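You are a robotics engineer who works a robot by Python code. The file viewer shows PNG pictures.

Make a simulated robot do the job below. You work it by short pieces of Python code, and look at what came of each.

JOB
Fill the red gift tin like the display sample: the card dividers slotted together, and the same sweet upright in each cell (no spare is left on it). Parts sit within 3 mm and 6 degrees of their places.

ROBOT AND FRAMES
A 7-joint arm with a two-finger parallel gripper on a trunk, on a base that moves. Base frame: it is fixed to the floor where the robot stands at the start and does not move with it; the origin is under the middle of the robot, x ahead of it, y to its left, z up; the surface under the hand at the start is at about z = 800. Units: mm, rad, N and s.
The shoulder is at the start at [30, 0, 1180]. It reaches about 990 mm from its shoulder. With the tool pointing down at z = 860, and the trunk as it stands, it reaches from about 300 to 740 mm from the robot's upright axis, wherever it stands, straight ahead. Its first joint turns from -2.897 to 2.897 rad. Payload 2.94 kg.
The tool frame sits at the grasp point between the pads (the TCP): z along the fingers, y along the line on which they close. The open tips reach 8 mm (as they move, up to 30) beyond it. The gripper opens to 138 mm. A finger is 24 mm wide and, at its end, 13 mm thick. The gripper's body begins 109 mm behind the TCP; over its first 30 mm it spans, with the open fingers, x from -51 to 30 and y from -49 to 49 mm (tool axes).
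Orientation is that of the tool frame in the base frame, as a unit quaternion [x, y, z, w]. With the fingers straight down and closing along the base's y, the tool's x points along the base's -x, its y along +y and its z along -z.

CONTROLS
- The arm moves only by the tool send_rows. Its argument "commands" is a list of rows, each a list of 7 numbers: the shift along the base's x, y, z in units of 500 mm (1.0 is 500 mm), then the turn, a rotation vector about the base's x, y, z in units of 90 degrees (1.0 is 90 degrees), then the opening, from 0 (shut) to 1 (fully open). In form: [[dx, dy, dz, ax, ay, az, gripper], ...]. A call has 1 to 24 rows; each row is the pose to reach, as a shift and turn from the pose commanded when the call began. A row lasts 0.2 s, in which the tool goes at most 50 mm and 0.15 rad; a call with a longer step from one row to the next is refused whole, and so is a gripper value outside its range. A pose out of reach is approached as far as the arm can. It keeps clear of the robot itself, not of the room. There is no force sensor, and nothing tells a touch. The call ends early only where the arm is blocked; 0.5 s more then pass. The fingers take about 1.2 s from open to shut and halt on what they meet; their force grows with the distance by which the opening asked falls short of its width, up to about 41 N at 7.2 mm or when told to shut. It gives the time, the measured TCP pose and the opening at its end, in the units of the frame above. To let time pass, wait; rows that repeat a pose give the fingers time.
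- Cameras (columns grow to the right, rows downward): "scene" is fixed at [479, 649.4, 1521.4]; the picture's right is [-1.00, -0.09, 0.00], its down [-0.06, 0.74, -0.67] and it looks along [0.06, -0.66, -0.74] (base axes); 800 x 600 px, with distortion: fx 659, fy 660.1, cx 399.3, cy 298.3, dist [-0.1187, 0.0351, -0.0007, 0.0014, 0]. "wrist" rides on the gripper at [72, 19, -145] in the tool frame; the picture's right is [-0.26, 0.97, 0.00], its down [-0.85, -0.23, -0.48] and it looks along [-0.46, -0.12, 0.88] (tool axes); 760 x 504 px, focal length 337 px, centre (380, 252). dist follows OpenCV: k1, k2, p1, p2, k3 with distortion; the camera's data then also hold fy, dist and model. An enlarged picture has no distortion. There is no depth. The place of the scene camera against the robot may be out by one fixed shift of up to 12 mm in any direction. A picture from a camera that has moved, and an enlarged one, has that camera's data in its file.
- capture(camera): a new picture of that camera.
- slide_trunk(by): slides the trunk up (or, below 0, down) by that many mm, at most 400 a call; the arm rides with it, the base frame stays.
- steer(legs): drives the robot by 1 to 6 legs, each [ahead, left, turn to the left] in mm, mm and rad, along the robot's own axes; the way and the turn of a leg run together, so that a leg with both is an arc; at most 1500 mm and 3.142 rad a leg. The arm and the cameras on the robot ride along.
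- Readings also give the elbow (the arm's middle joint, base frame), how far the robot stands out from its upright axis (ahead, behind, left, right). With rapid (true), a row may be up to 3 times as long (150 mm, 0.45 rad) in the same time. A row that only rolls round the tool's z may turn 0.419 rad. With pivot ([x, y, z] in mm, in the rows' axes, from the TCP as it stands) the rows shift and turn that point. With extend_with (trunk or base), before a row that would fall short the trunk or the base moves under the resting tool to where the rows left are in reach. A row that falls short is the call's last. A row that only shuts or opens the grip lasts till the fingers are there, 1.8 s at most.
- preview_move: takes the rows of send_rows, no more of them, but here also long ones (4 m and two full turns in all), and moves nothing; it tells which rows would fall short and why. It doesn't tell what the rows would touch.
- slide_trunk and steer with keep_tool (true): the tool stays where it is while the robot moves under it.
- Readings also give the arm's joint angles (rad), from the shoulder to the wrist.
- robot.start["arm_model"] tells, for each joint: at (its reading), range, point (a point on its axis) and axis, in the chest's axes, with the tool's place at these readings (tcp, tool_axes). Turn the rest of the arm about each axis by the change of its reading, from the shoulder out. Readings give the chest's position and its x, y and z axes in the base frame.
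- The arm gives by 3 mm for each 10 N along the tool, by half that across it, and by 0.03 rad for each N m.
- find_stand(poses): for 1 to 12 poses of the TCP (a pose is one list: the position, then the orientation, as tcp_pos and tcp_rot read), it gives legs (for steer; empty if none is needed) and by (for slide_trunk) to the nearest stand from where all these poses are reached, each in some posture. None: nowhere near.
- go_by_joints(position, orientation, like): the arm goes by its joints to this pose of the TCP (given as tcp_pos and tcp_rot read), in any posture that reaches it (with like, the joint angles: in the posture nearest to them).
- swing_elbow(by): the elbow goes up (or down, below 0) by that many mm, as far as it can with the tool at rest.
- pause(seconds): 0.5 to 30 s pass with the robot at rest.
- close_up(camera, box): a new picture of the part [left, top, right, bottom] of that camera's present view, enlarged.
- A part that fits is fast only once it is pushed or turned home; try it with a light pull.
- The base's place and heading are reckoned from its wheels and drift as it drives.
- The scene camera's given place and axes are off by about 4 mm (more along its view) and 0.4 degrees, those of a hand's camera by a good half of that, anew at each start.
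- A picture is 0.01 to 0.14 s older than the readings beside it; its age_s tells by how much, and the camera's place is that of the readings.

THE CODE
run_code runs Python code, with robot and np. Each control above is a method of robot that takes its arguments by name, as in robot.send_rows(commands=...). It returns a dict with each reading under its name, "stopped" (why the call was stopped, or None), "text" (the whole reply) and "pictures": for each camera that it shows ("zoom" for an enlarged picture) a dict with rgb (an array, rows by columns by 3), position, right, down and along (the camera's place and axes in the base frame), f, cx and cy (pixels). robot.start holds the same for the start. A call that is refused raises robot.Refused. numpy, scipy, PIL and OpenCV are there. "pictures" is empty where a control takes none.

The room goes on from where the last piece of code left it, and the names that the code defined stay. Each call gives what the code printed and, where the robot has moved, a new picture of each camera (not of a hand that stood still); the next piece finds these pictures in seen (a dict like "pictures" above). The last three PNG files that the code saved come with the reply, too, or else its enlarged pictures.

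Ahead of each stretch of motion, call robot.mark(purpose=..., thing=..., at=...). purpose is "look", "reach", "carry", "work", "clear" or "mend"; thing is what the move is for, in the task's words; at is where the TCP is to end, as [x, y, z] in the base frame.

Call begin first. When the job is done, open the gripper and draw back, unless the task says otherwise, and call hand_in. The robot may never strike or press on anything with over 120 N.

Request:
begin()

```text
The code runs in /workdir/runs/start0.
time_s: 0.0
tcp_pos: [431.7, 31.1, 1112.2]
tcp_rot: [0.001, 1.0, 0.0, 0.0]
finger_gap: 138.1
joint angles: [-0.218, 0.14, -0.155, 1.962, 0.024, 1.042, 0.052]
elbow: [113.8, 11.0, 1530.4]
trunk travel left (down, up): [-400.0, 54.0]
robot x, y, heading: [2.3, -2.1, -0.002]
stands out: [482.0, 283.0, 283.0, 283.0]
chest position: [0.8, -0.6, 1180.4]
chest axes: [[1.0, 0.0, 0.0], [0.0, 1.0, 0.0], [0.0, 0.0, 1.0]]
at 0 s; pictures: scene, wrist
```

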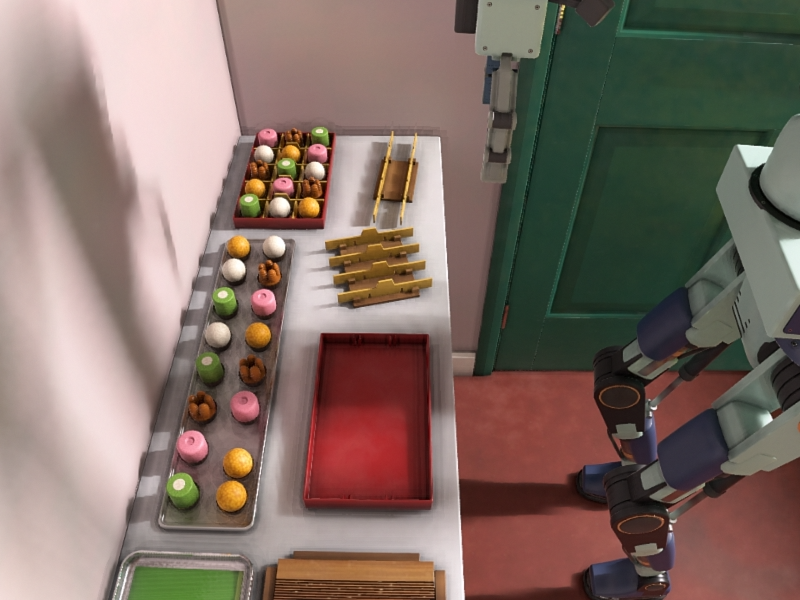

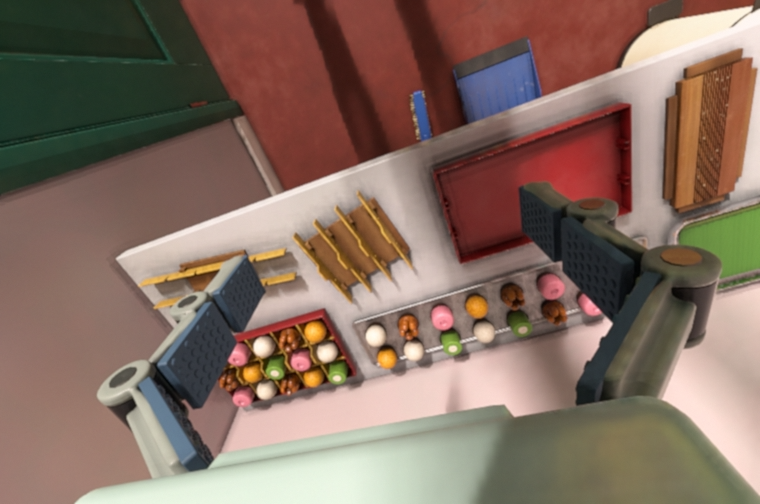

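```python
print(robot.start.keys())
for k,v in robot.start.items():
    if k!='pictures': print(k, v)
for c,p in robot.start['pictures'].items():
    print(c, {k:(v if k!='rgb' else v.shape) for k,v in p.items()})
from PIL import Image
def cu(cam, box, name):
    r = robot.close_up(camera=cam, box=box)
    p = r['pictures']['zoom']
    Image.fromarray(p['rgb']).save(name)
    return p
z1=cu('scene',[220,110,360,240],'a.png')
z2=cu('scene',[310,120,450,320],'b.png')
z3=cu('scene',[290,320,450,520],'c.png')
print({k:(v if k!='rgb' else v.shape) for k,v in z1.items()})
```

```text
dict_keys(['stopped', 'text', 'time_s', 'tcp_pos', 'tcp_rot', 'finger_gap', 'joint angles', 'elbow', 'trunk travel left (down, up)', 'robot x, y, heading', 'stands out', 'chest position', 'chest axes', 'pictures', 'arm_model'])
stopped None
text time_s: 0.0
tcp_pos: [431.7, 31.1, 1112.2]
tcp_rot: [0.001, 1.0, 0.0, 0.0]
finger_gap: 138.1
joint angles: [-0.218, 0.14, -0.155, 1.962, 0.024, 1.042, 0.052]
elbow: [113.8, 11.0, 1530.4]
trunk travel left (down, up): [-400.0, 54.0]
robot x, y, heading: [2.3, -2.1, -0.002]
stands out: [482.0, 283.0, 283.0, 283.0]
chest position: [0.8, -0.6, 1180.4]
chest axes: [[1.0, 0.0, 0.0], [0.0, 1.0, 0.0], [0.0, 0.0, 1.0]]
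time_s 0.0
tcp_pos [431.7, 31.1, 1112.2]
tcp_rot [0.001, 1.0, 0.0, 0.0]
finger_gap 138.1
joint angles [-0.218, 0.14, -0.155, 1.962, 0.024, 1.042, 0.052]
elbow [113.8, 11.0, 1530.4]
trunk travel left (down, up) [-400.0, 54.0]
robot x, y, heading [2.3, -2.1, -0.002]
stands out [482.0, 283.0, 283.0, 283.0]
chest position [0.8, -0.6, 1180.4]
chest axes [[1.0, 0.0, 0.0], [0.0, 1.0, 0.0], [0.0, 0.0, 1.0]]
arm_model {'at': [-0.21834, 0.13893, -0.15481, 1.96245, 0.02478, 1.04196, 0.05253], 'range': [[-2.86234, 2.86234], [-1.46608, 2.05949], [-2.56563, 2.56563], [0.03491, 2.56563], [-2.86234, 2.86234], [-2.00713, 2.00713], [-3.00197, 3.00197]], 'point': [[30.0, 0.0, -140.0], [30.0, 0.0, 0.0], [44.6, 3.2, 107.0], [112.5, 12.9, 351.9], [226.2, 19.7, 324.9], [431.4, 30.5, 204.8], [431.4, 30.5, 134.8]], 'axis': [[0.0, 0.0, -1.0], [-0.2166, 0.9763, 0.0], [0.1351, 0.03, 0.9904], [-0.065, 0.9977, -0.0213], [0.8622, 0.0454, -0.5045], [-0.0525, 0.9986, 0.0001], [0.0001, 0.0001, -1.0]], 'slides': [False, False, False, False, False, False, False], 'tcp': [431.4, 30.5, -67.2], 'tool_axes': [[-1.0, 0.0, -0.0001], [0.0, 1.0, 0.0001], [0.0001, 0.0001, -1.0]]}
scene {'position': array([ 479. ,  649.4, 1521.4]), 'right': array([-0.9964, -0.085 ,  0.    ]), 'down': array([-0.0633,  0.7421, -0.6673]), 'along': array([ 0.0567, -0.6649, -0.7448]), 'f': 659.0, 'cx': 399.3, 'cy': 298.3, 'fy': 660.1, 'dist': array([-0.1187,  0.0351, -0.0007,  0.0014,  0.    ]), 'model': 'radial', 'age_s': 0.072, 'rgb': (600, 800, 3)}
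wrist {'position': array([ 360.6,   50.2, 1257.5]), 'right': array([ 0.2614,  0.9653, -0.    ]), 'down': array([ 0.8488, -0.2298,  0.4761]), 'along': array([ 0.4596, -0.1245, -0.8794]), 'f': 337.1, 'cx': 380.0, 'cy': 252.0, 'age_s': 0.047, 'rgb': (504, 760, 3)}
{'position': array([ 479. ,  649.4, 1521.4]), 'right': array([-0.9964, -0.085 ,  0.    ]), 'down': array([-0.0633,  0.7421, -0.6673]), 'along': array([ 0.0567, -0.6649, -0.7448]), 'f': 2977.0, 'cx': 902.0, 'cy': 864.9, 'age_s': 0.072, 'rgb': (602, 800, 3)}
at 0 s; pictures: a.png, b.png, c.png
```

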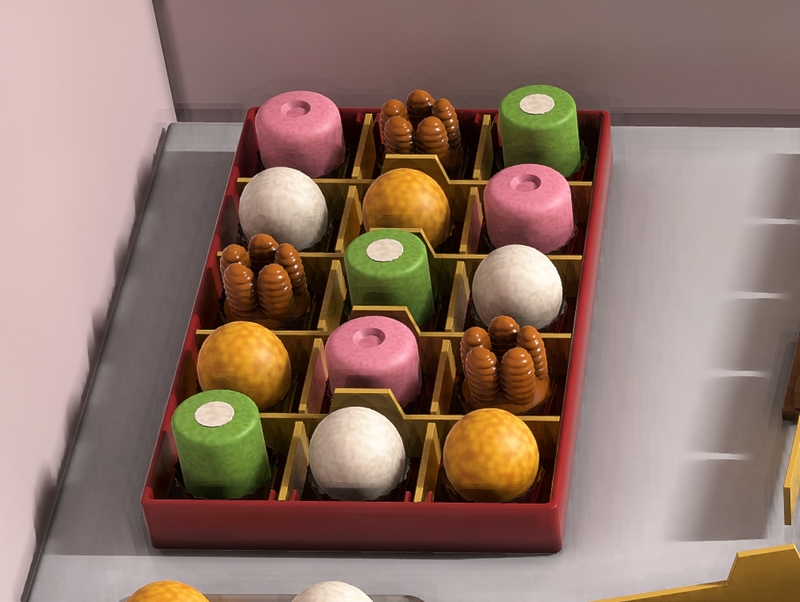

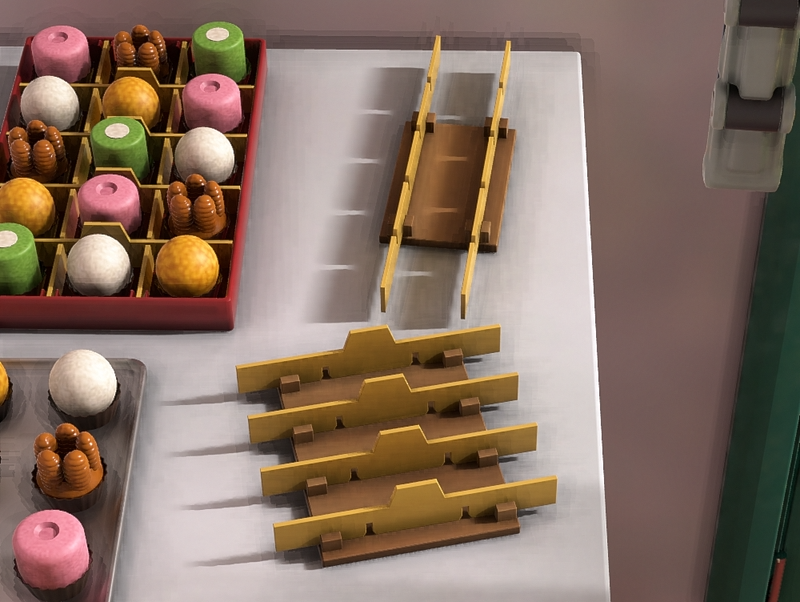

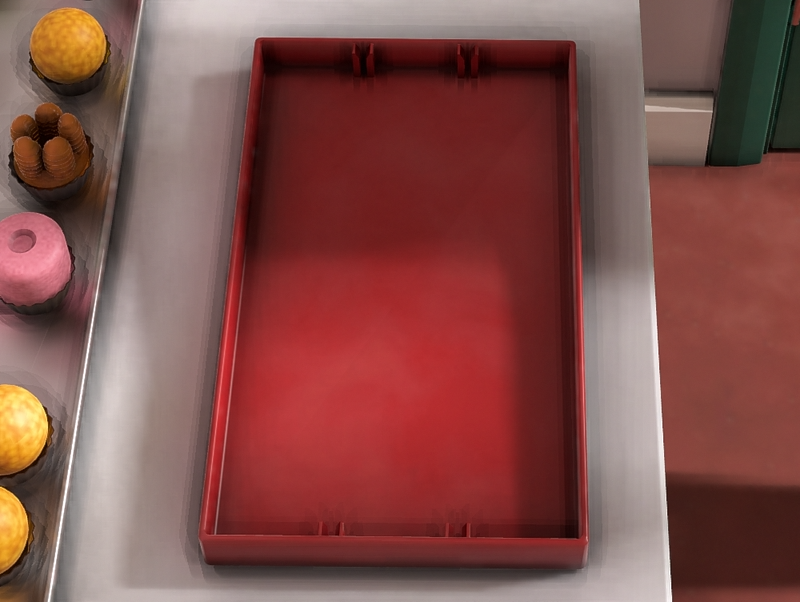

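```python
z4=cu('scene',[355,125,445,230],'a.png')
z5=cu('scene',[315,220,440,315],'b.png')
z6=cu('scene',[150,225,310,385],'c.png')
```

```text
at 0 s; pictures: a.png, b.png, c.png
```

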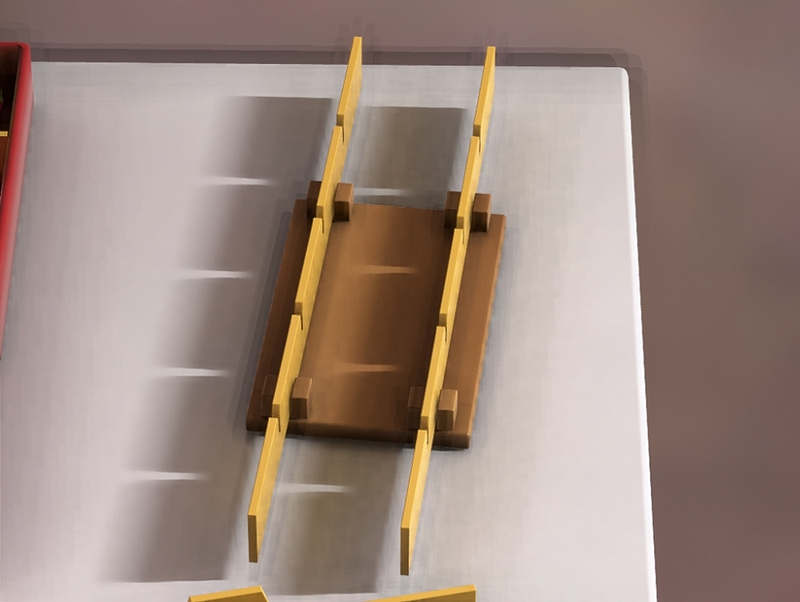

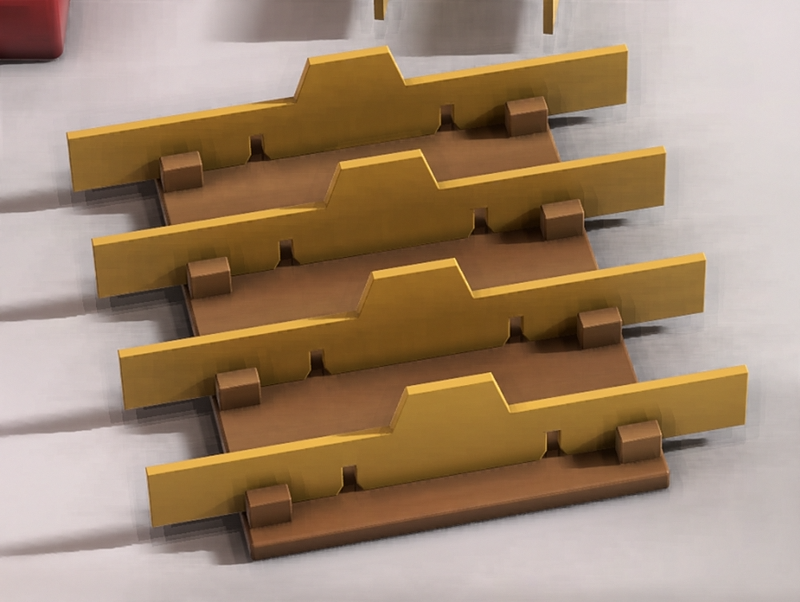

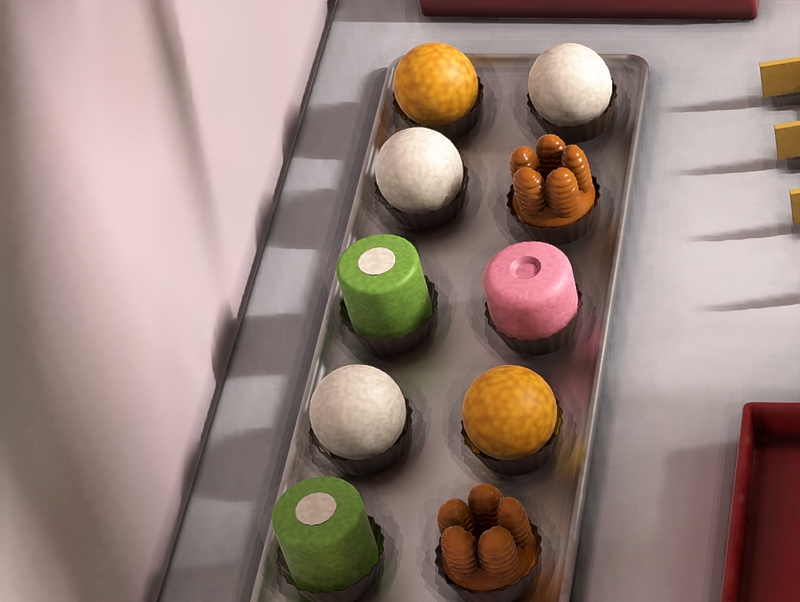

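```python
z7=cu('scene',[140,370,300,540],'a.png')
w1=cu('wrist',[130,180,430,420],'b.png')
w2=cu('wrist',[410,80,660,280],'c.png')
```

```text
at 0 s; pictures: a.png, b.png, c.png
```

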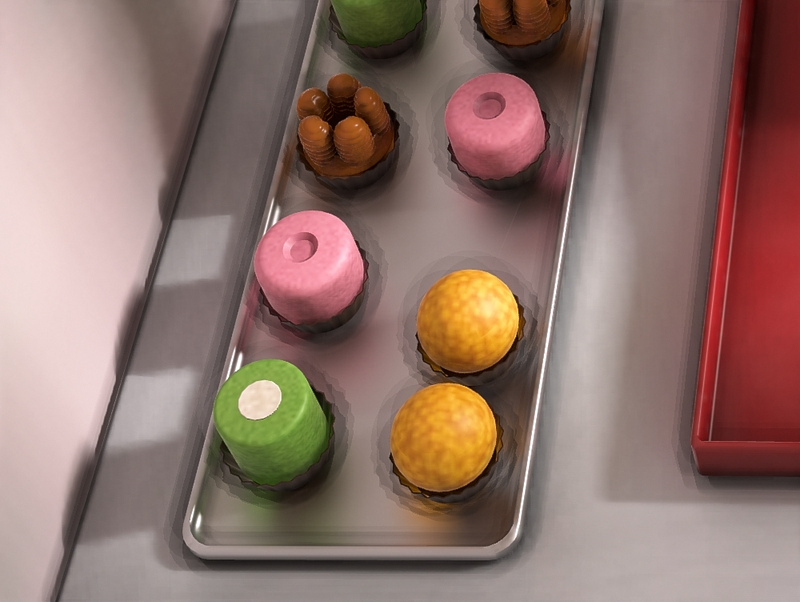

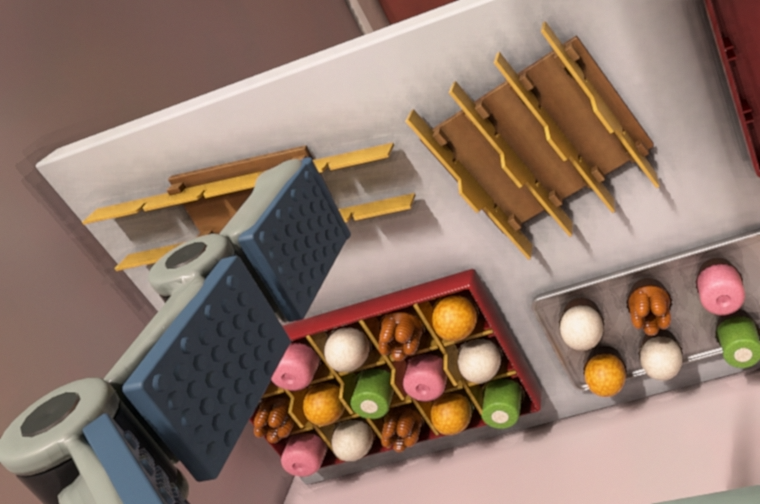

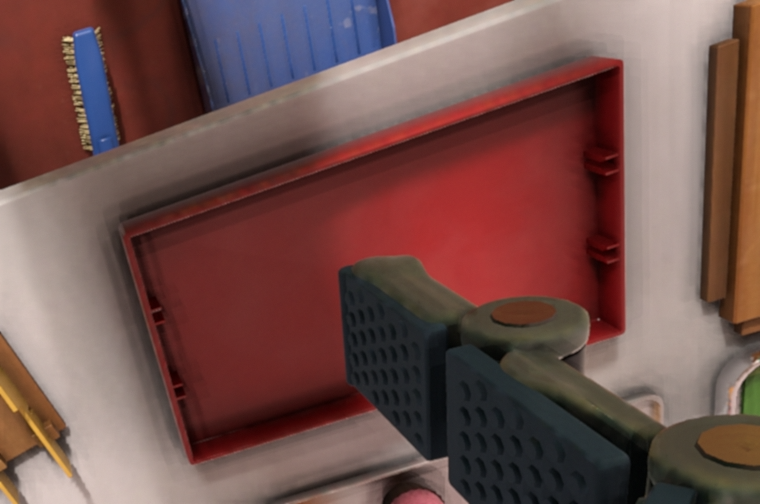

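```python
import cv2
from scipy.spatial.transform import Rotation as R
from scipy.optimize import least_squares
np.set_printoptions(precision=2, suppress=True)
def ray(p,u,v):
    fy=p.get('fy',p['f'])
    if 'dist' in p and p['dist'] is not None:
        K=np.array([[p['f'],0,p['cx']],[0,fy,p['cy']],[0,0,1]])
        x,y=cv2.undistortPoints(np.array([[[u,v]]],float),K,np.array(p['dist'],float))[0,0]
    else:
        x,y=(u-p['cx'])/p['f'],(v-p['cy'])/fy
    d=np.array(p['right'])*x+np.array(p['down'])*y+np.array(p['along'])
    return np.array(p['position'],float), d/np.linalg.norm(d)
def onz(p,u,v,z):
    o,d=ray(p,u,v); return o+d*(z-o[2])/d[2]
def proj(p,X):
    X=np.atleast_2d(np.array(X,float))-np.array(p['position'])
    x=X@np.array(p['right']);y=X@np.array(p['down']);z=X@np.array(p['along'])
    x=x/z;y=y/z
    if 'dist' in p and p['dist'] is not None:
        k1,k2,p1,p2,k3=p['dist'];r2=x*x+y*y;s=1+k1*r2+k2*r2**2+k3*r2**3
        x,y=x*s+2*p1*x*y+p2*(r2+2*x*x), y*s+p1*(r2+2*y*y)+2*p2*x*y
    return np.stack([p['cx']+p['f']*x,p['cy']+p.get('fy',p['f'])*y],-1)
def tri(*obs):
    A=np.zeros((3,3));b=np.zeros(3);rs=[]
    for p,u,v in obs:
        o,d=ray(p,u,v);M=np.eye(3)-np.outer(d,d);A+=M;b+=M@o;rs.append((o,d))
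    X=np.linalg.solve(A,b)
    return X,[float(np.round(np.linalg.norm(np.cross(X-o,d)),2)) for o,d in rs]
# tin outer top corners
print('tin', tri((z3,256,39),(w2,191,462)))
print('tin', tri((z3,576,41),(w2,122,223)))
print('tin', tri((z3,588,541),(w2,623,60)))
print('tin', tri((z3,200,537),(w2,624,333)))
print('table corner',tri((z4,627,68),(w1,37,163)))
print('long ends', tri((z4,405,528),(w1,393,145)),tri((z4,252,516),(w1,414,196)),tri((z4,491,47),(w1,85,220)),tri((z4,358,37),(w1,115,267)))
print('short', tri((z5,627,46),(w1,409,116)),tri((z5,67,134),(w1,528,257)),tri((z5,747,367),(w1,543,27)),tri((z5,146,469),(w1,657,186)))
print('sweets', tri((z6,570,84),(w1,581,328)),tri((z6,436,84),(w1,605,374)),tri((z6,419,171),(w1,661,358)))
print('green top', tri((z6,377,261),(w1,743,354)), tri((z1,214,413),(w1,503,411)), tri((z1,385,250),(w1,371,405)))
```

```text
tin (array([634.23,  99.18, 825.37]), [1.59, 1.59])
tin (array([486.92,  86.53, 822.39]), [0.28, 0.28])
tin (array([470.72, 327.74, 824.2 ]), [1.92, 1.92])
tin (array([615.66, 338.8 , 824.8 ]), [1.29, 1.29])
table corner (array([ 494.55, -394.54,  814.54]), [3.6, 3.6])
long ends (array([ 543.72, -138.51,  831.34]), [0.12, 0.12]) (array([ 586.68, -140.83,  830.2 ]), [0.5, 0.5]) (array([ 537.12, -367.31,  837.94]), [2.9, 2.9]) (array([ 579.94, -371.45,  836.69]), [3.02, 3.02])
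short (array([ 524.16, -118.62,  831.11]), [1.99, 1.99]) (array([656.89, -77.55, 829.54]), [1.92, 1.92]) (array([489.42, -15.19, 827.44]), [2.21, 2.21]) (array([622.03,  28.74, 828.59]), [1.99, 1.99])
sweets (array([732.06, -57.2 , 831.72]), [2.23, 2.23]) (array([786.16, -51.87, 831.63]), [1.49, 1.49]) (array([781.22,  -3.52, 830.76]), [1.85, 1.85])
green top (array([777.03,  60.85, 848.18]), [1.42, 1.42]) (array([ 787.31, -139.01,  851.34]), [0.59, 0.59]) (array([ 747.04, -235.66,  854.52]), [1.61, 1.61])
at 0 s; pictures: none, as the robot has not moved
```

```python
S0=robot.start['pictures']['scene']; W0=robot.start['pictures']['wrist']
for nm,p,u,v in [('back far',z1,170,123),('back',z1,28,590),('back',z6,335,5),('back',z6,150,595),('back',z7,237,3),('back',z7,55,598),('front far',z4,627,68),('front',z3,641,3),('front',z3,671,598)]:
    print(nm,onz(p,u,v,800), onz(p,u,v,803))
g1=cu('scene',[440,0,640,200],'a.png')
w3=cu('wrist',[330,260,630,440],'b.png')
w4=cu('wrist',[0,0,760,504],'c.png')
```

```text
back far [ 874.9 -384.3  800. ] [ 873.25 -380.    803.  ]
back [853.94 -98.71 800.  ] [852.38 -95.59 803.  ]
back [ 855.88 -128.02  800.  ] [ 854.31 -124.79  803.  ]
back [834.98 184.58 800.  ] [833.5  186.52 803.  ]
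back [832.84 162.16 800.  ] [831.36 164.19 803.  ]
back [816.22 398.1  800.  ] [814.82 399.15 803.  ]
front far [ 492.41 -411.09  800.  ] [ 492.35 -406.68  803.  ]
front [456.94  42.52 800.  ] [457.03  45.04 803.  ]
front [435.81 337.26 800.  ] [435.99 338.56 803.  ]
at 0 s; pictures: a.png, b.png, c.png
```

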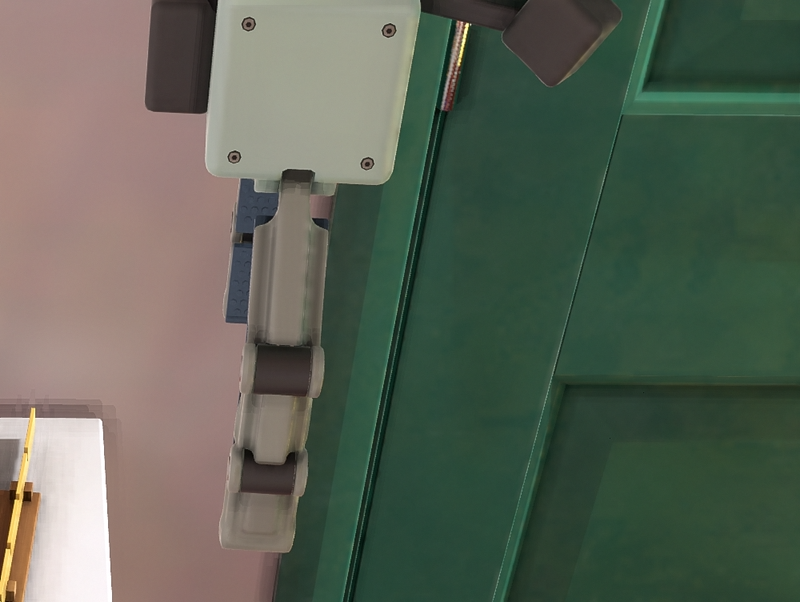

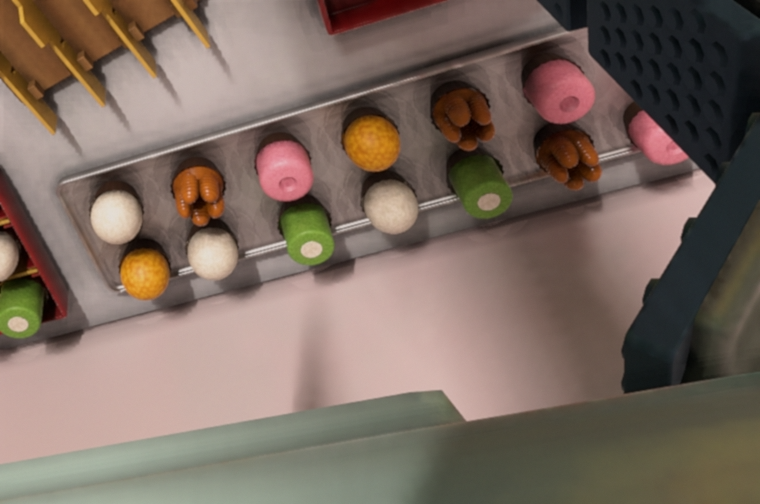

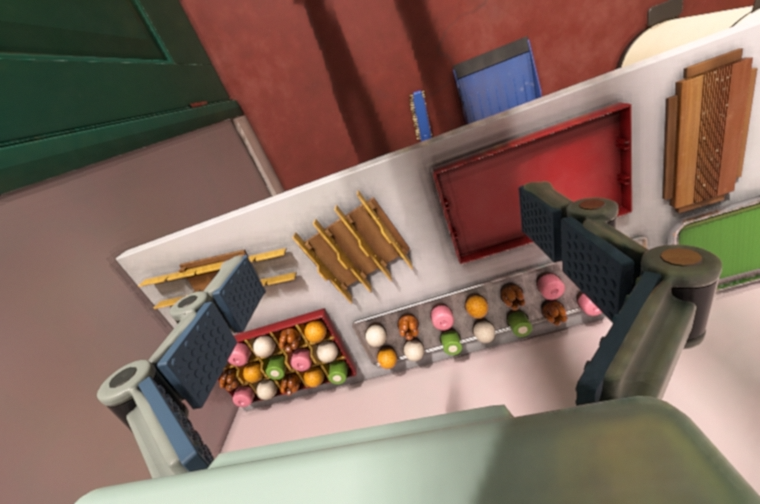

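```python
import pickle, time
def Rtool(yaw_deg):
    # fingers down; yaw 0 = start orientation (tool x = -base x)
    return R.from_euler('z',yaw_deg,degrees=True)*R.from_quat([0,1,0,0])
def hires(cam, box=None, s=4.0):
    base=robot.capture(camera=cam); p0=base['pictures'][cam]
    H,W=p0['rgb'].shape[:2]
    if box is None: box=[0,0,W,H]
    tw,th=W/s,H/s
    l,t,r,b=box
    nx=max(1,int(np.ceil((r-l-tw)/(tw*0.9)))+1); ny=max(1,int(np.ceil((b-t-th)/(th*0.9)))+1)
    xs=np.linspace(l,max(l,r-tw),nx); ys=np.linspace(t,max(t,b-th),ny)
    f=p0['f']*s
    # virtual pinhole
    cs=[]
    for u,v in [(l,t),(r,t),(l,b),(r,b)]:
        o,d=ray(p0,u,v); cs.append([d@p0['right']/(d@p0['along']),d@p0['down']/(d@p0['along'])])
    cs=np.array(cs); x0,y0=cs.min(0); x1,y1=cs.max(0)
    Wo,Ho=int((x1-x0)*f),int((y1-y0)*f); cx,cy=-x0*f,-y0*f
    acc=np.zeros((Ho,Wo,3),np.float32); wt=np.zeros((Ho,Wo),np.float32)
    for x in xs:
        for y in ys:
            x=min(x,W-tw);y=min(y,H-th)
            z=robot.close_up(camera=cam,box=[int(round(x)),int(round(y)),int(round(x+tw)),int(round(y+th))])['pictures']['zoom']
            k=f/z['f']; M=np.array([[k,0,cx-k*z['cx']],[0,k,cy-k*z['cy']]])
            h,w=z['rgb'].shape[:2]
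            m=np.minimum.outer(np.minimum(np.arange(h),np.arange(h)[::-1]),np.minimum(np.arange(w),np.arange(w)[::-1])).astype(np.float32)
            mm=cv2.warpAffine(m,M,(Wo,Ho))
            acc+=cv2.warpAffine(z['rgb'].astype(np.float32),M,(Wo,Ho),flags=cv2.INTER_CUBIC)*mm[...,None]; wt+=mm
    img=np.clip(acc/np.maximum(wt,1e-3)[...,None],0,255).astype(np.uint8)
    return dict(rgb=img,position=np.array(p0['position']),right=np.array(p0['right']),down=np.array(p0['down']),along=np.array(p0['along']),f=f,cx=cx,cy=cy,cam=cam,read={k:v for k,v in base.items() if k not in('pictures','text')},raw=p0)
t0=time.time()
HS0=hires('scene',[130,110,470,560],5.0); print(time.time()-t0,HS0['rgb'].shape,HS0['read'])
HW0=hires('wrist',[110,80,680,420],4.0); print(time.time()-t0,HW0['rgb'].shape)
Image.fromarray(HS0['rgb']).save('a.png');Image.fromarray(HW0['rgb']).save('b.png')
poses=[[757,352,860]+list(Rtool(0).as_quat()),[757,352,930]+list(Rtool(45).as_quat()),[787,-52,860]+list(Rtool(0).as_quat()),[583,-255,850]+list(Rtool(-92).as_quat()),[505,115,850]+list(Rtool(50).as_quat()),[525,212,850]+list(Rtool(-86).as_quat())]
print(robot.find_stand(poses=[[float(a) for a in p] for p in poses])['text'])
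```

```text
35.59071636199951 (2328, 1763, 3) {'stopped': None, 'taken': ''}
54.9581561088562 (1359, 2280, 3)
legs: [[150.0, 75.0, 0.0]]
by: 0.0
at 0 s; pictures: scene, wrist
```

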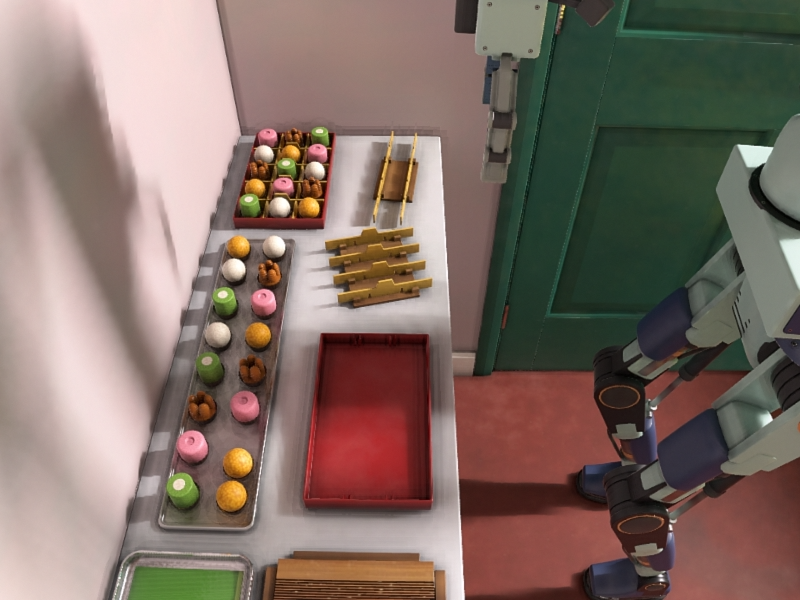

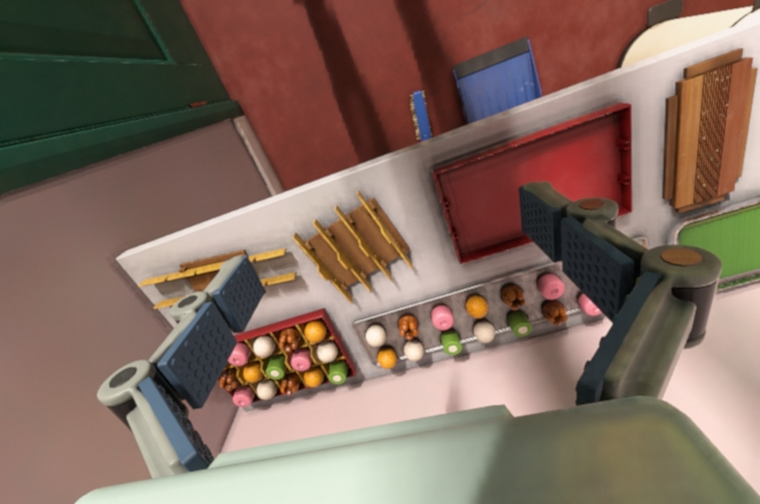

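```python
robot.mark(purpose='reach',thing='card dividers',at=[558,111,1112])
r=robot.steer(legs=[[126,80,0]])
print(r['text'])
last=r
```

```text
time_s: 1.6
tcp_pos: [559.3, 110.6, 1112.4]
tcp_rot: [0.0, 1.0, 0.0, 0.0]
finger_gap: 138.1
joint angles: [-0.218, 0.14, -0.155, 1.962, 0.024, 1.042, 0.052]
elbow: [238.6, 90.7, 1531.8]
trunk travel left (down, up): [-400.0, 54.0]
robot x, y, heading: [127.1, 78.9, 0.003]
stands out: [483.0, 283.0, 283.0, 283.0]
chest position: [127.7, 78.4, 1179.6]
chest axes: [[1.0, 0.0025, -0.0003], [-0.0025, 1.0, -0.0002], [0.0003, 0.0002, 1.0]]
at 2 s; pictures: scene, wrist
```

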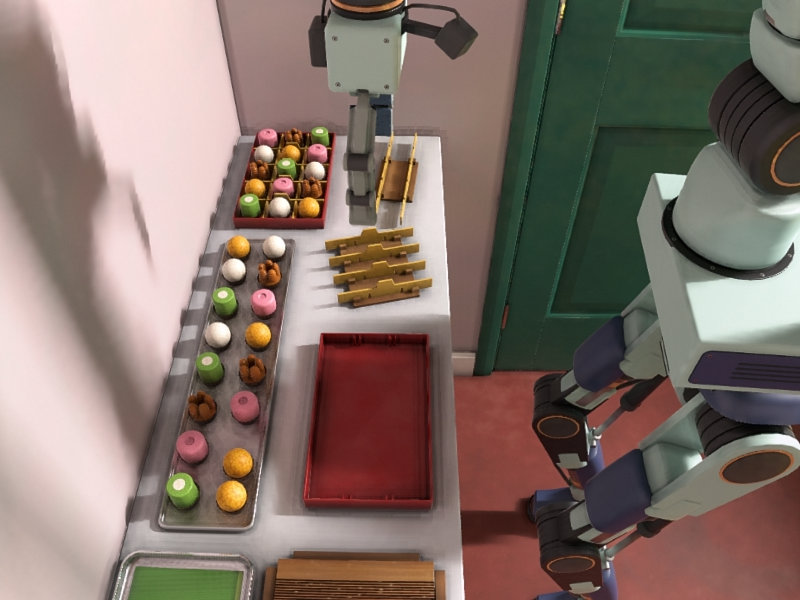

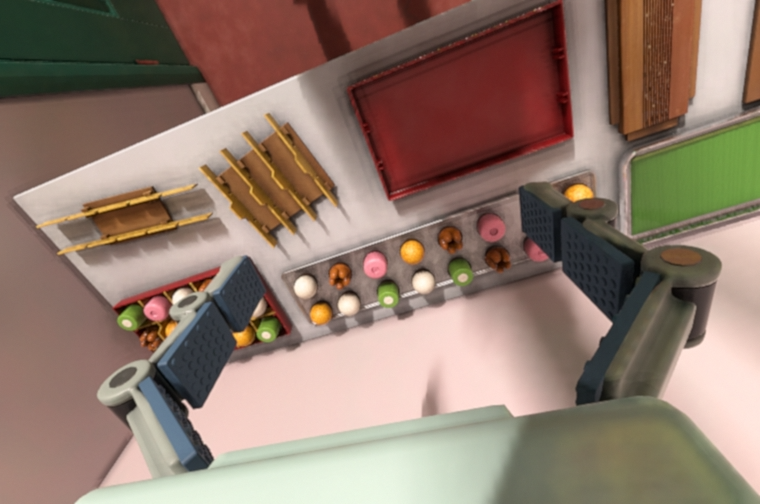

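```python
HW1=hires('wrist',[20,0,620,360],5.0); HW1['read']=last
Image.fromarray(HW1['rgb']).save('HW1.png'); print(HW1['rgb'].shape,{k:HW1[k] for k in('position','right','down','along','f','cx','cy')})
HS1=hires('scene',[295,0,490,230],5.0); HS1['read']=last
Image.fromarray(HS1['rgb']).save('HS1.png')
Image.fromarray(HS0['rgb']).save('HS0.png');Image.fromarray(HW0['rgb']).save('HW0.png')
```

```text
(1800, 2999, 3) {'position': array([ 487. ,  129.7, 1258.4]), 'right': array([0.26, 0.97, 0.  ]), 'down': array([ 0.85, -0.23,  0.48]), 'along': array([ 0.46, -0.12, -0.88]), 'f': 1685.5, 'cx': np.float64(1799.9445381293224), 'cy': np.float64(1260.2374222271023)}
at 2 s; pictures: HS1.png
```

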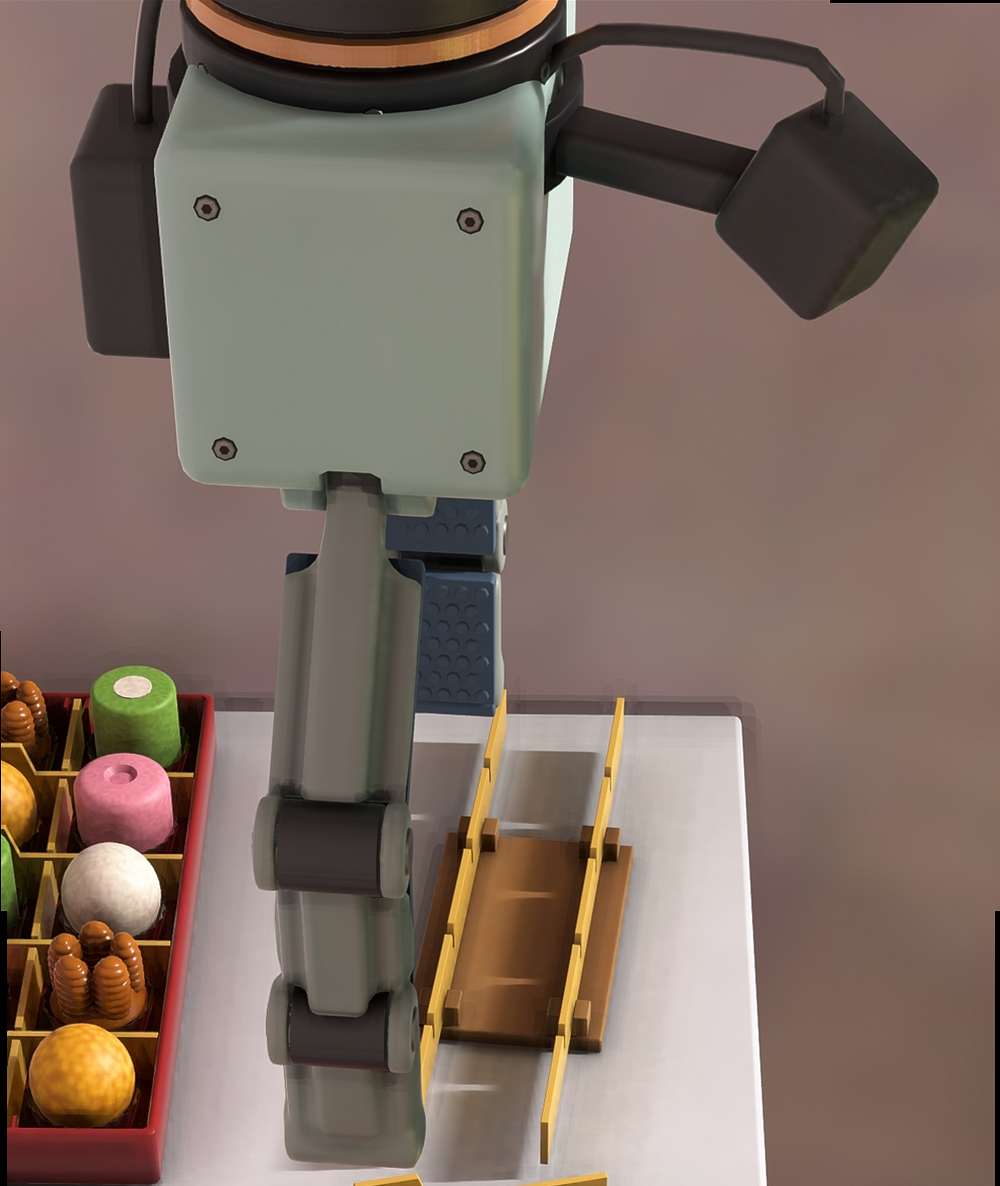

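View /workdir/runs/start0/HW1.png

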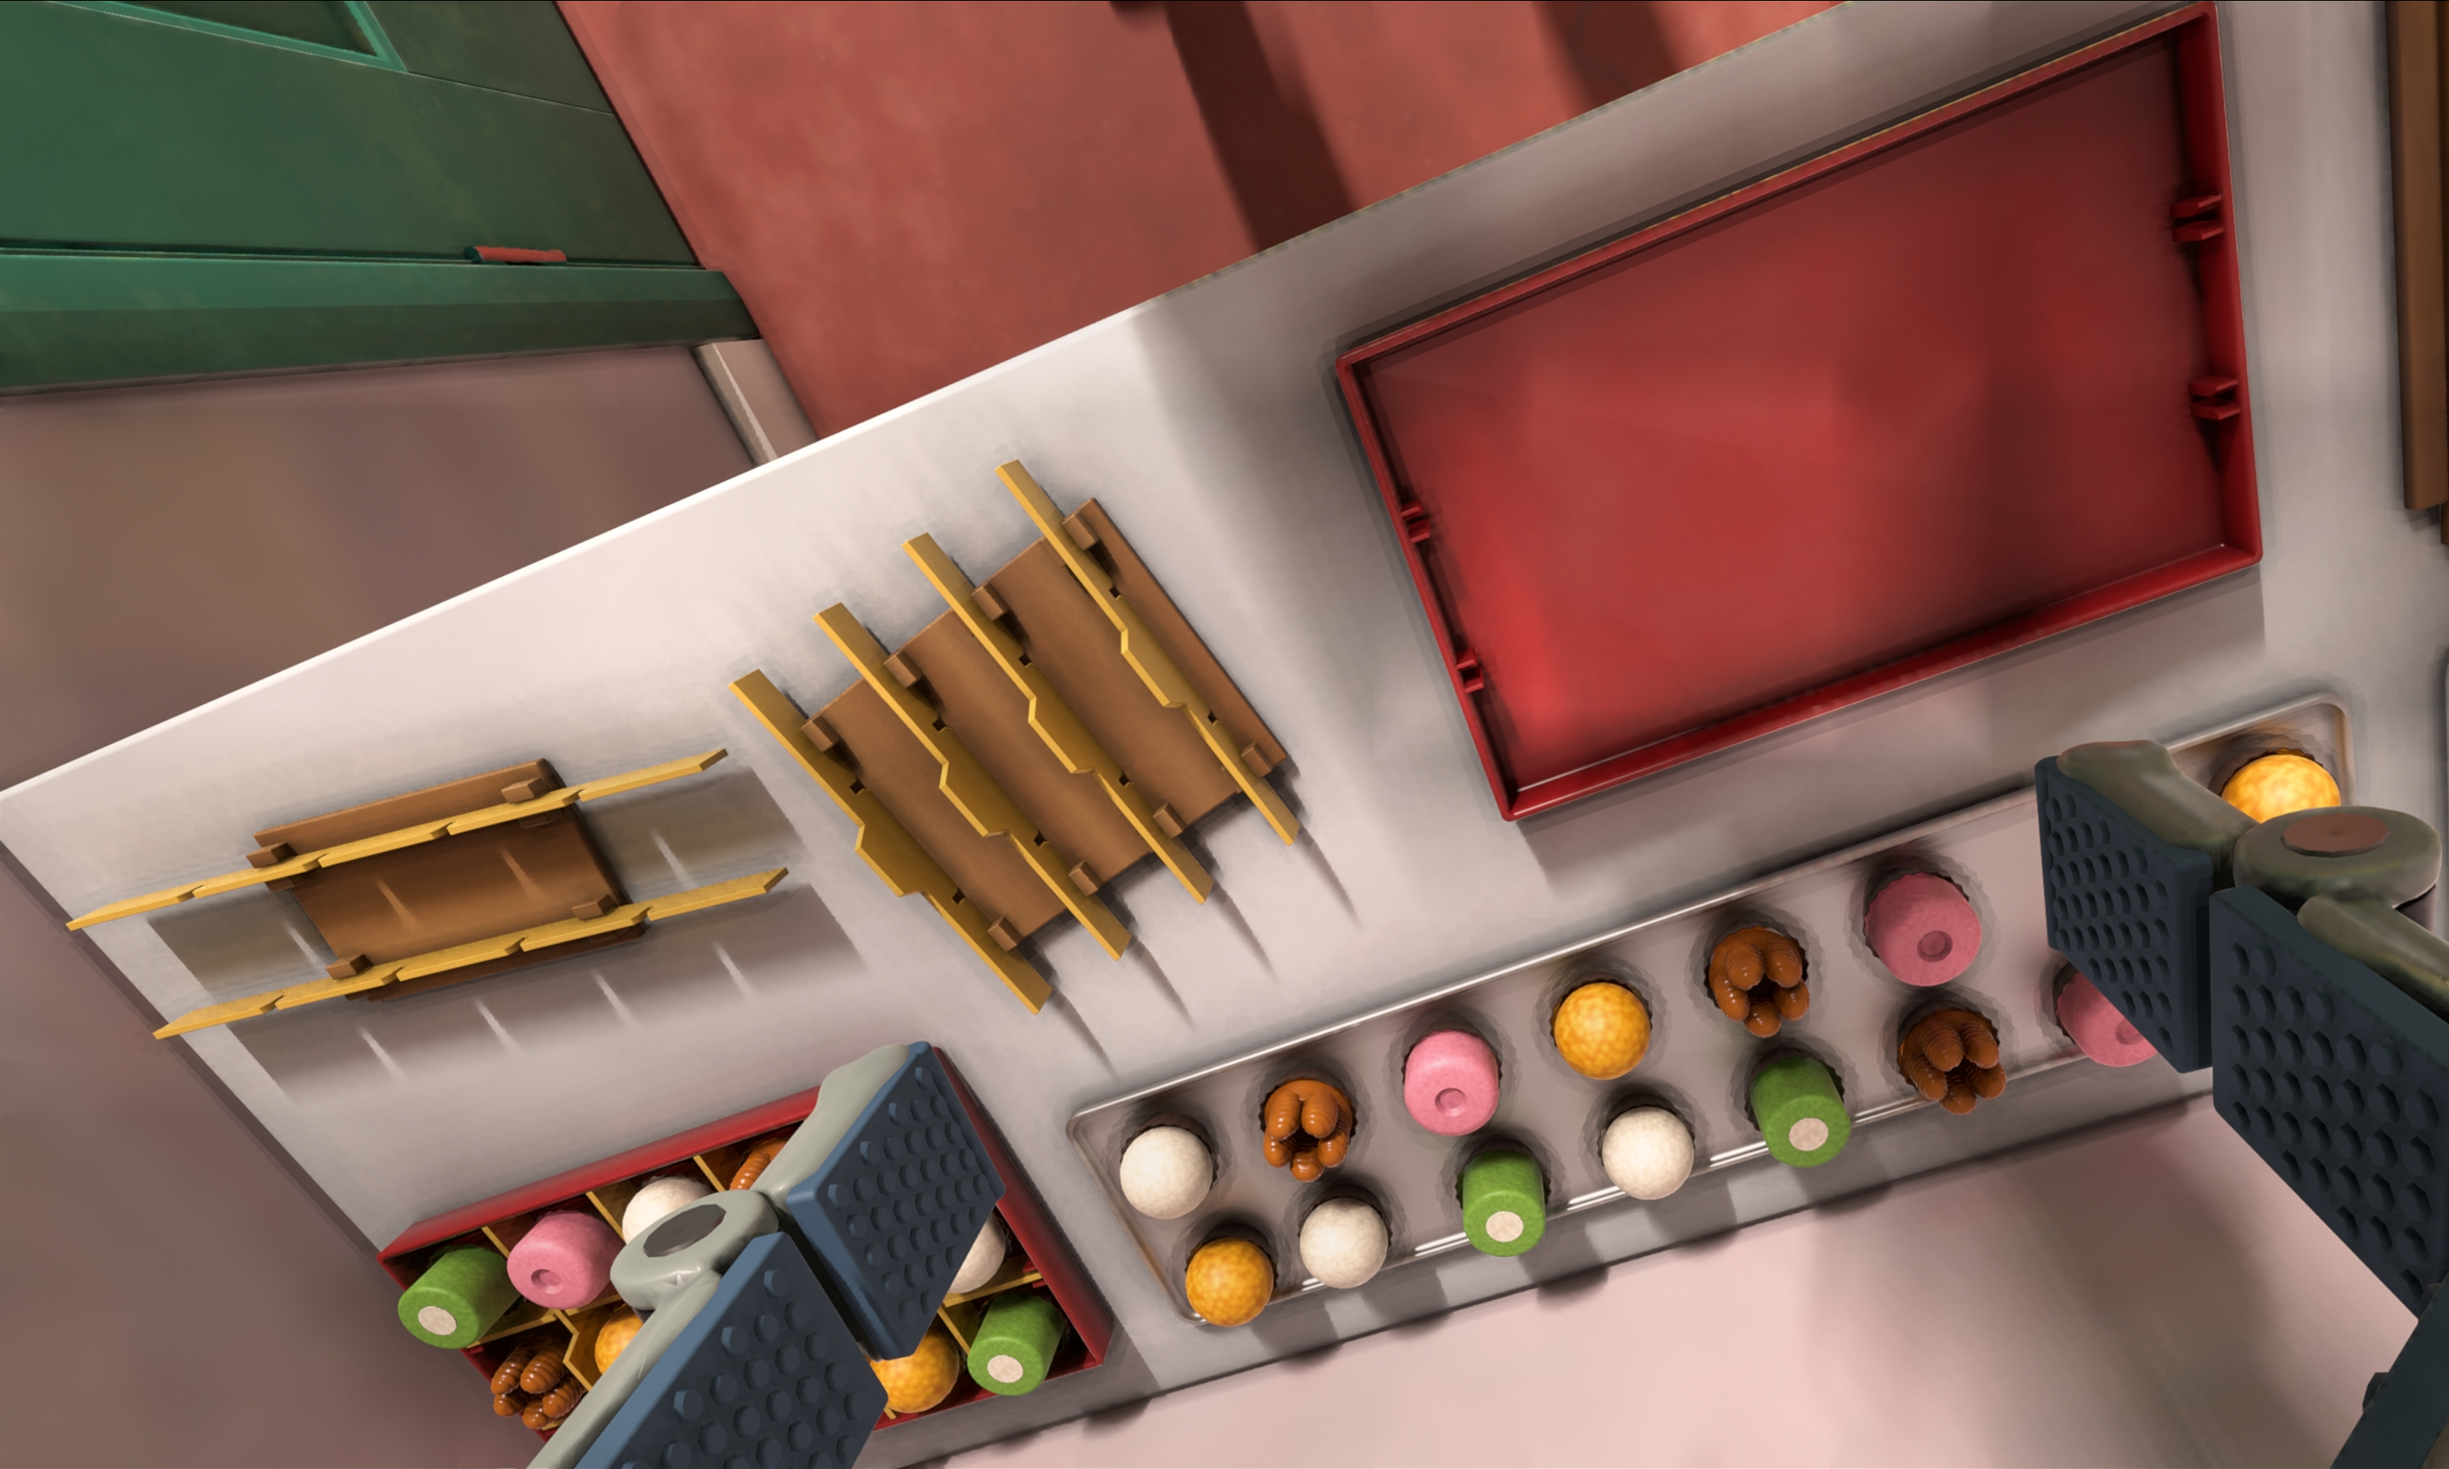

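```python
CMD=dict(p=np.array([558.6,110.8,1112.3]),R=Rtool(0.1),g=138.1)
LOG=[]
def rows_for(pts):
    # pts: list of (pos, Rotation, gap mm)
    rows=[]
    for p,Rr,g in pts:
        rv=(Rr*CMD['R'].inv()).as_rotvec()/(np.pi/2)
        rows.append([float(a) for a in list((np.array(p)-CMD['p'])/500)+list(rv)+[min(1,max(0,g/138.1))]])
    return rows
def send(pts,**kw):
    global last
    r=robot.send_rows(commands=rows_for(pts),**kw)
    CMD.update(p=np.array(pts[-1][0],float),R=pts[-1][1],g=pts[-1][2])
    last=r
    e=(R.from_quat(r['tcp_rot'])*CMD['R'].inv()).as_rotvec()
    LOG.append(dict(cmd=dict(CMD),read={k:v for k,v in r.items() if k not in('pictures','text')}))
    print('t',r['time_s'],'n',len(pts),'stopped',r['stopped'],'tcp',r['tcp_pos'],'err',np.array(r['tcp_pos'])-CMD['p'],'rot err mrad',e*1000,'gap',r['finger_gap'])
    if r['stopped']: print(r['text'])
    return r
def ease(s): return s*s*(3-2*s)
def line(p1,R1,g1,n,gs=(0,1)):
    p0,R0,g0=CMD['p'],CMD['R'],CMD['g']; rv=(R1*R0.inv()).as_rotvec(); out=[]
    for i in range(1,n+1):
        s=ease(i/n); sg=np.clip((i/n-gs[0])/(gs[1]-gs[0]),0,1)
        out.append((p0+(np.array(p1,float)-p0)*s,R.from_rotvec(rv*s)*R0,g0+(g1-g0)*sg))
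    return out
pts=line([540.5,-253,893],Rtool(-91.65),24,17,gs=(0,0.7))
print(robot.preview_move(commands=rows_for(pts))['text'])
robot.mark(purpose='reach',thing='long card divider',at=[540.5,-253,848])
r=send(pts); print(r['text'])
```

```text
every row is in reach
t 6.0 n 17 stopped None tcp [540.3, -252.2, 892.6] err [-0.2  0.8 -0.4] rot err mrad [ 2.83 -0.04  3.34] gap 24.4
time_s: 6.0
tcp_pos: [540.3, -252.2, 892.6]
tcp_rot: [0.716, 0.698, 0.001, -0.001]
finger_gap: 24.4
joint angles: [0.382, 0.792, -0.45, 1.752, 0.496, 0.712, 0.504]
elbow: [411.2, -38.2, 1411.9]
joints allow a turn about the tool's z of: [2.967, -4.712]
trunk travel left (down, up): [-400.0, 54.0]
robot x, y, heading: [127.6, 79.2, 0.003]
stands out: [461.0, 283.0, 283.0, 386.0]
chest position: [128.0, 78.6, 1179.6]
chest axes: [[1.0, 0.0025, 0.0], [-0.0025, 1.0, 0.0], [0.0, 0.0, 1.0]]
at 6 s; pictures: scene, wrist
```

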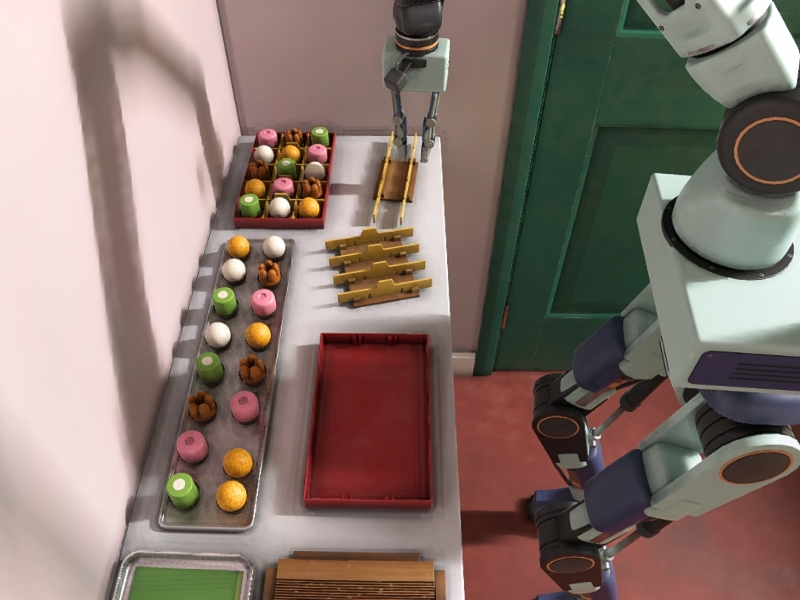

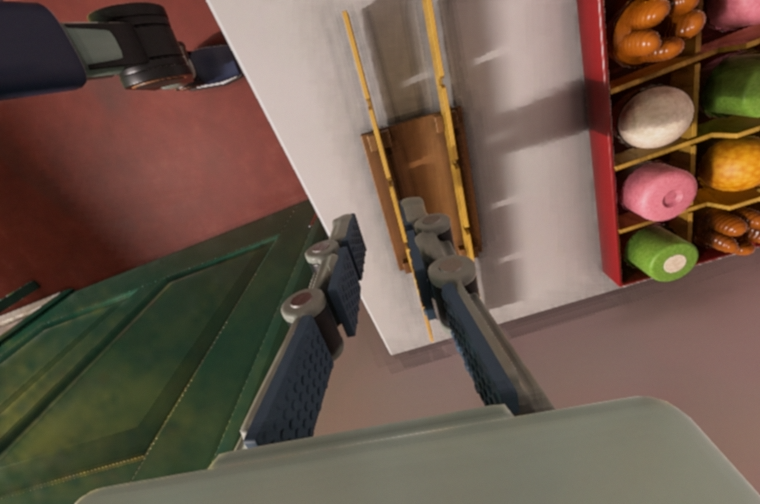

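```python
HW2=hires('wrist',[270,0,760,380],4.0); HW2['read']=last
Image.fromarray(HW2['rgb']).save('HW2.png'); print(HW2['rgb'].shape)
HS2=hires('scene',[340,0,473,235],6.0); HS2['read']=last
Image.fromarray(HS2['rgb']).save('HS2.png')
```

```text
(1519, 1960, 3)
at 6 s; pictures: HW2.png, HS2.png
```

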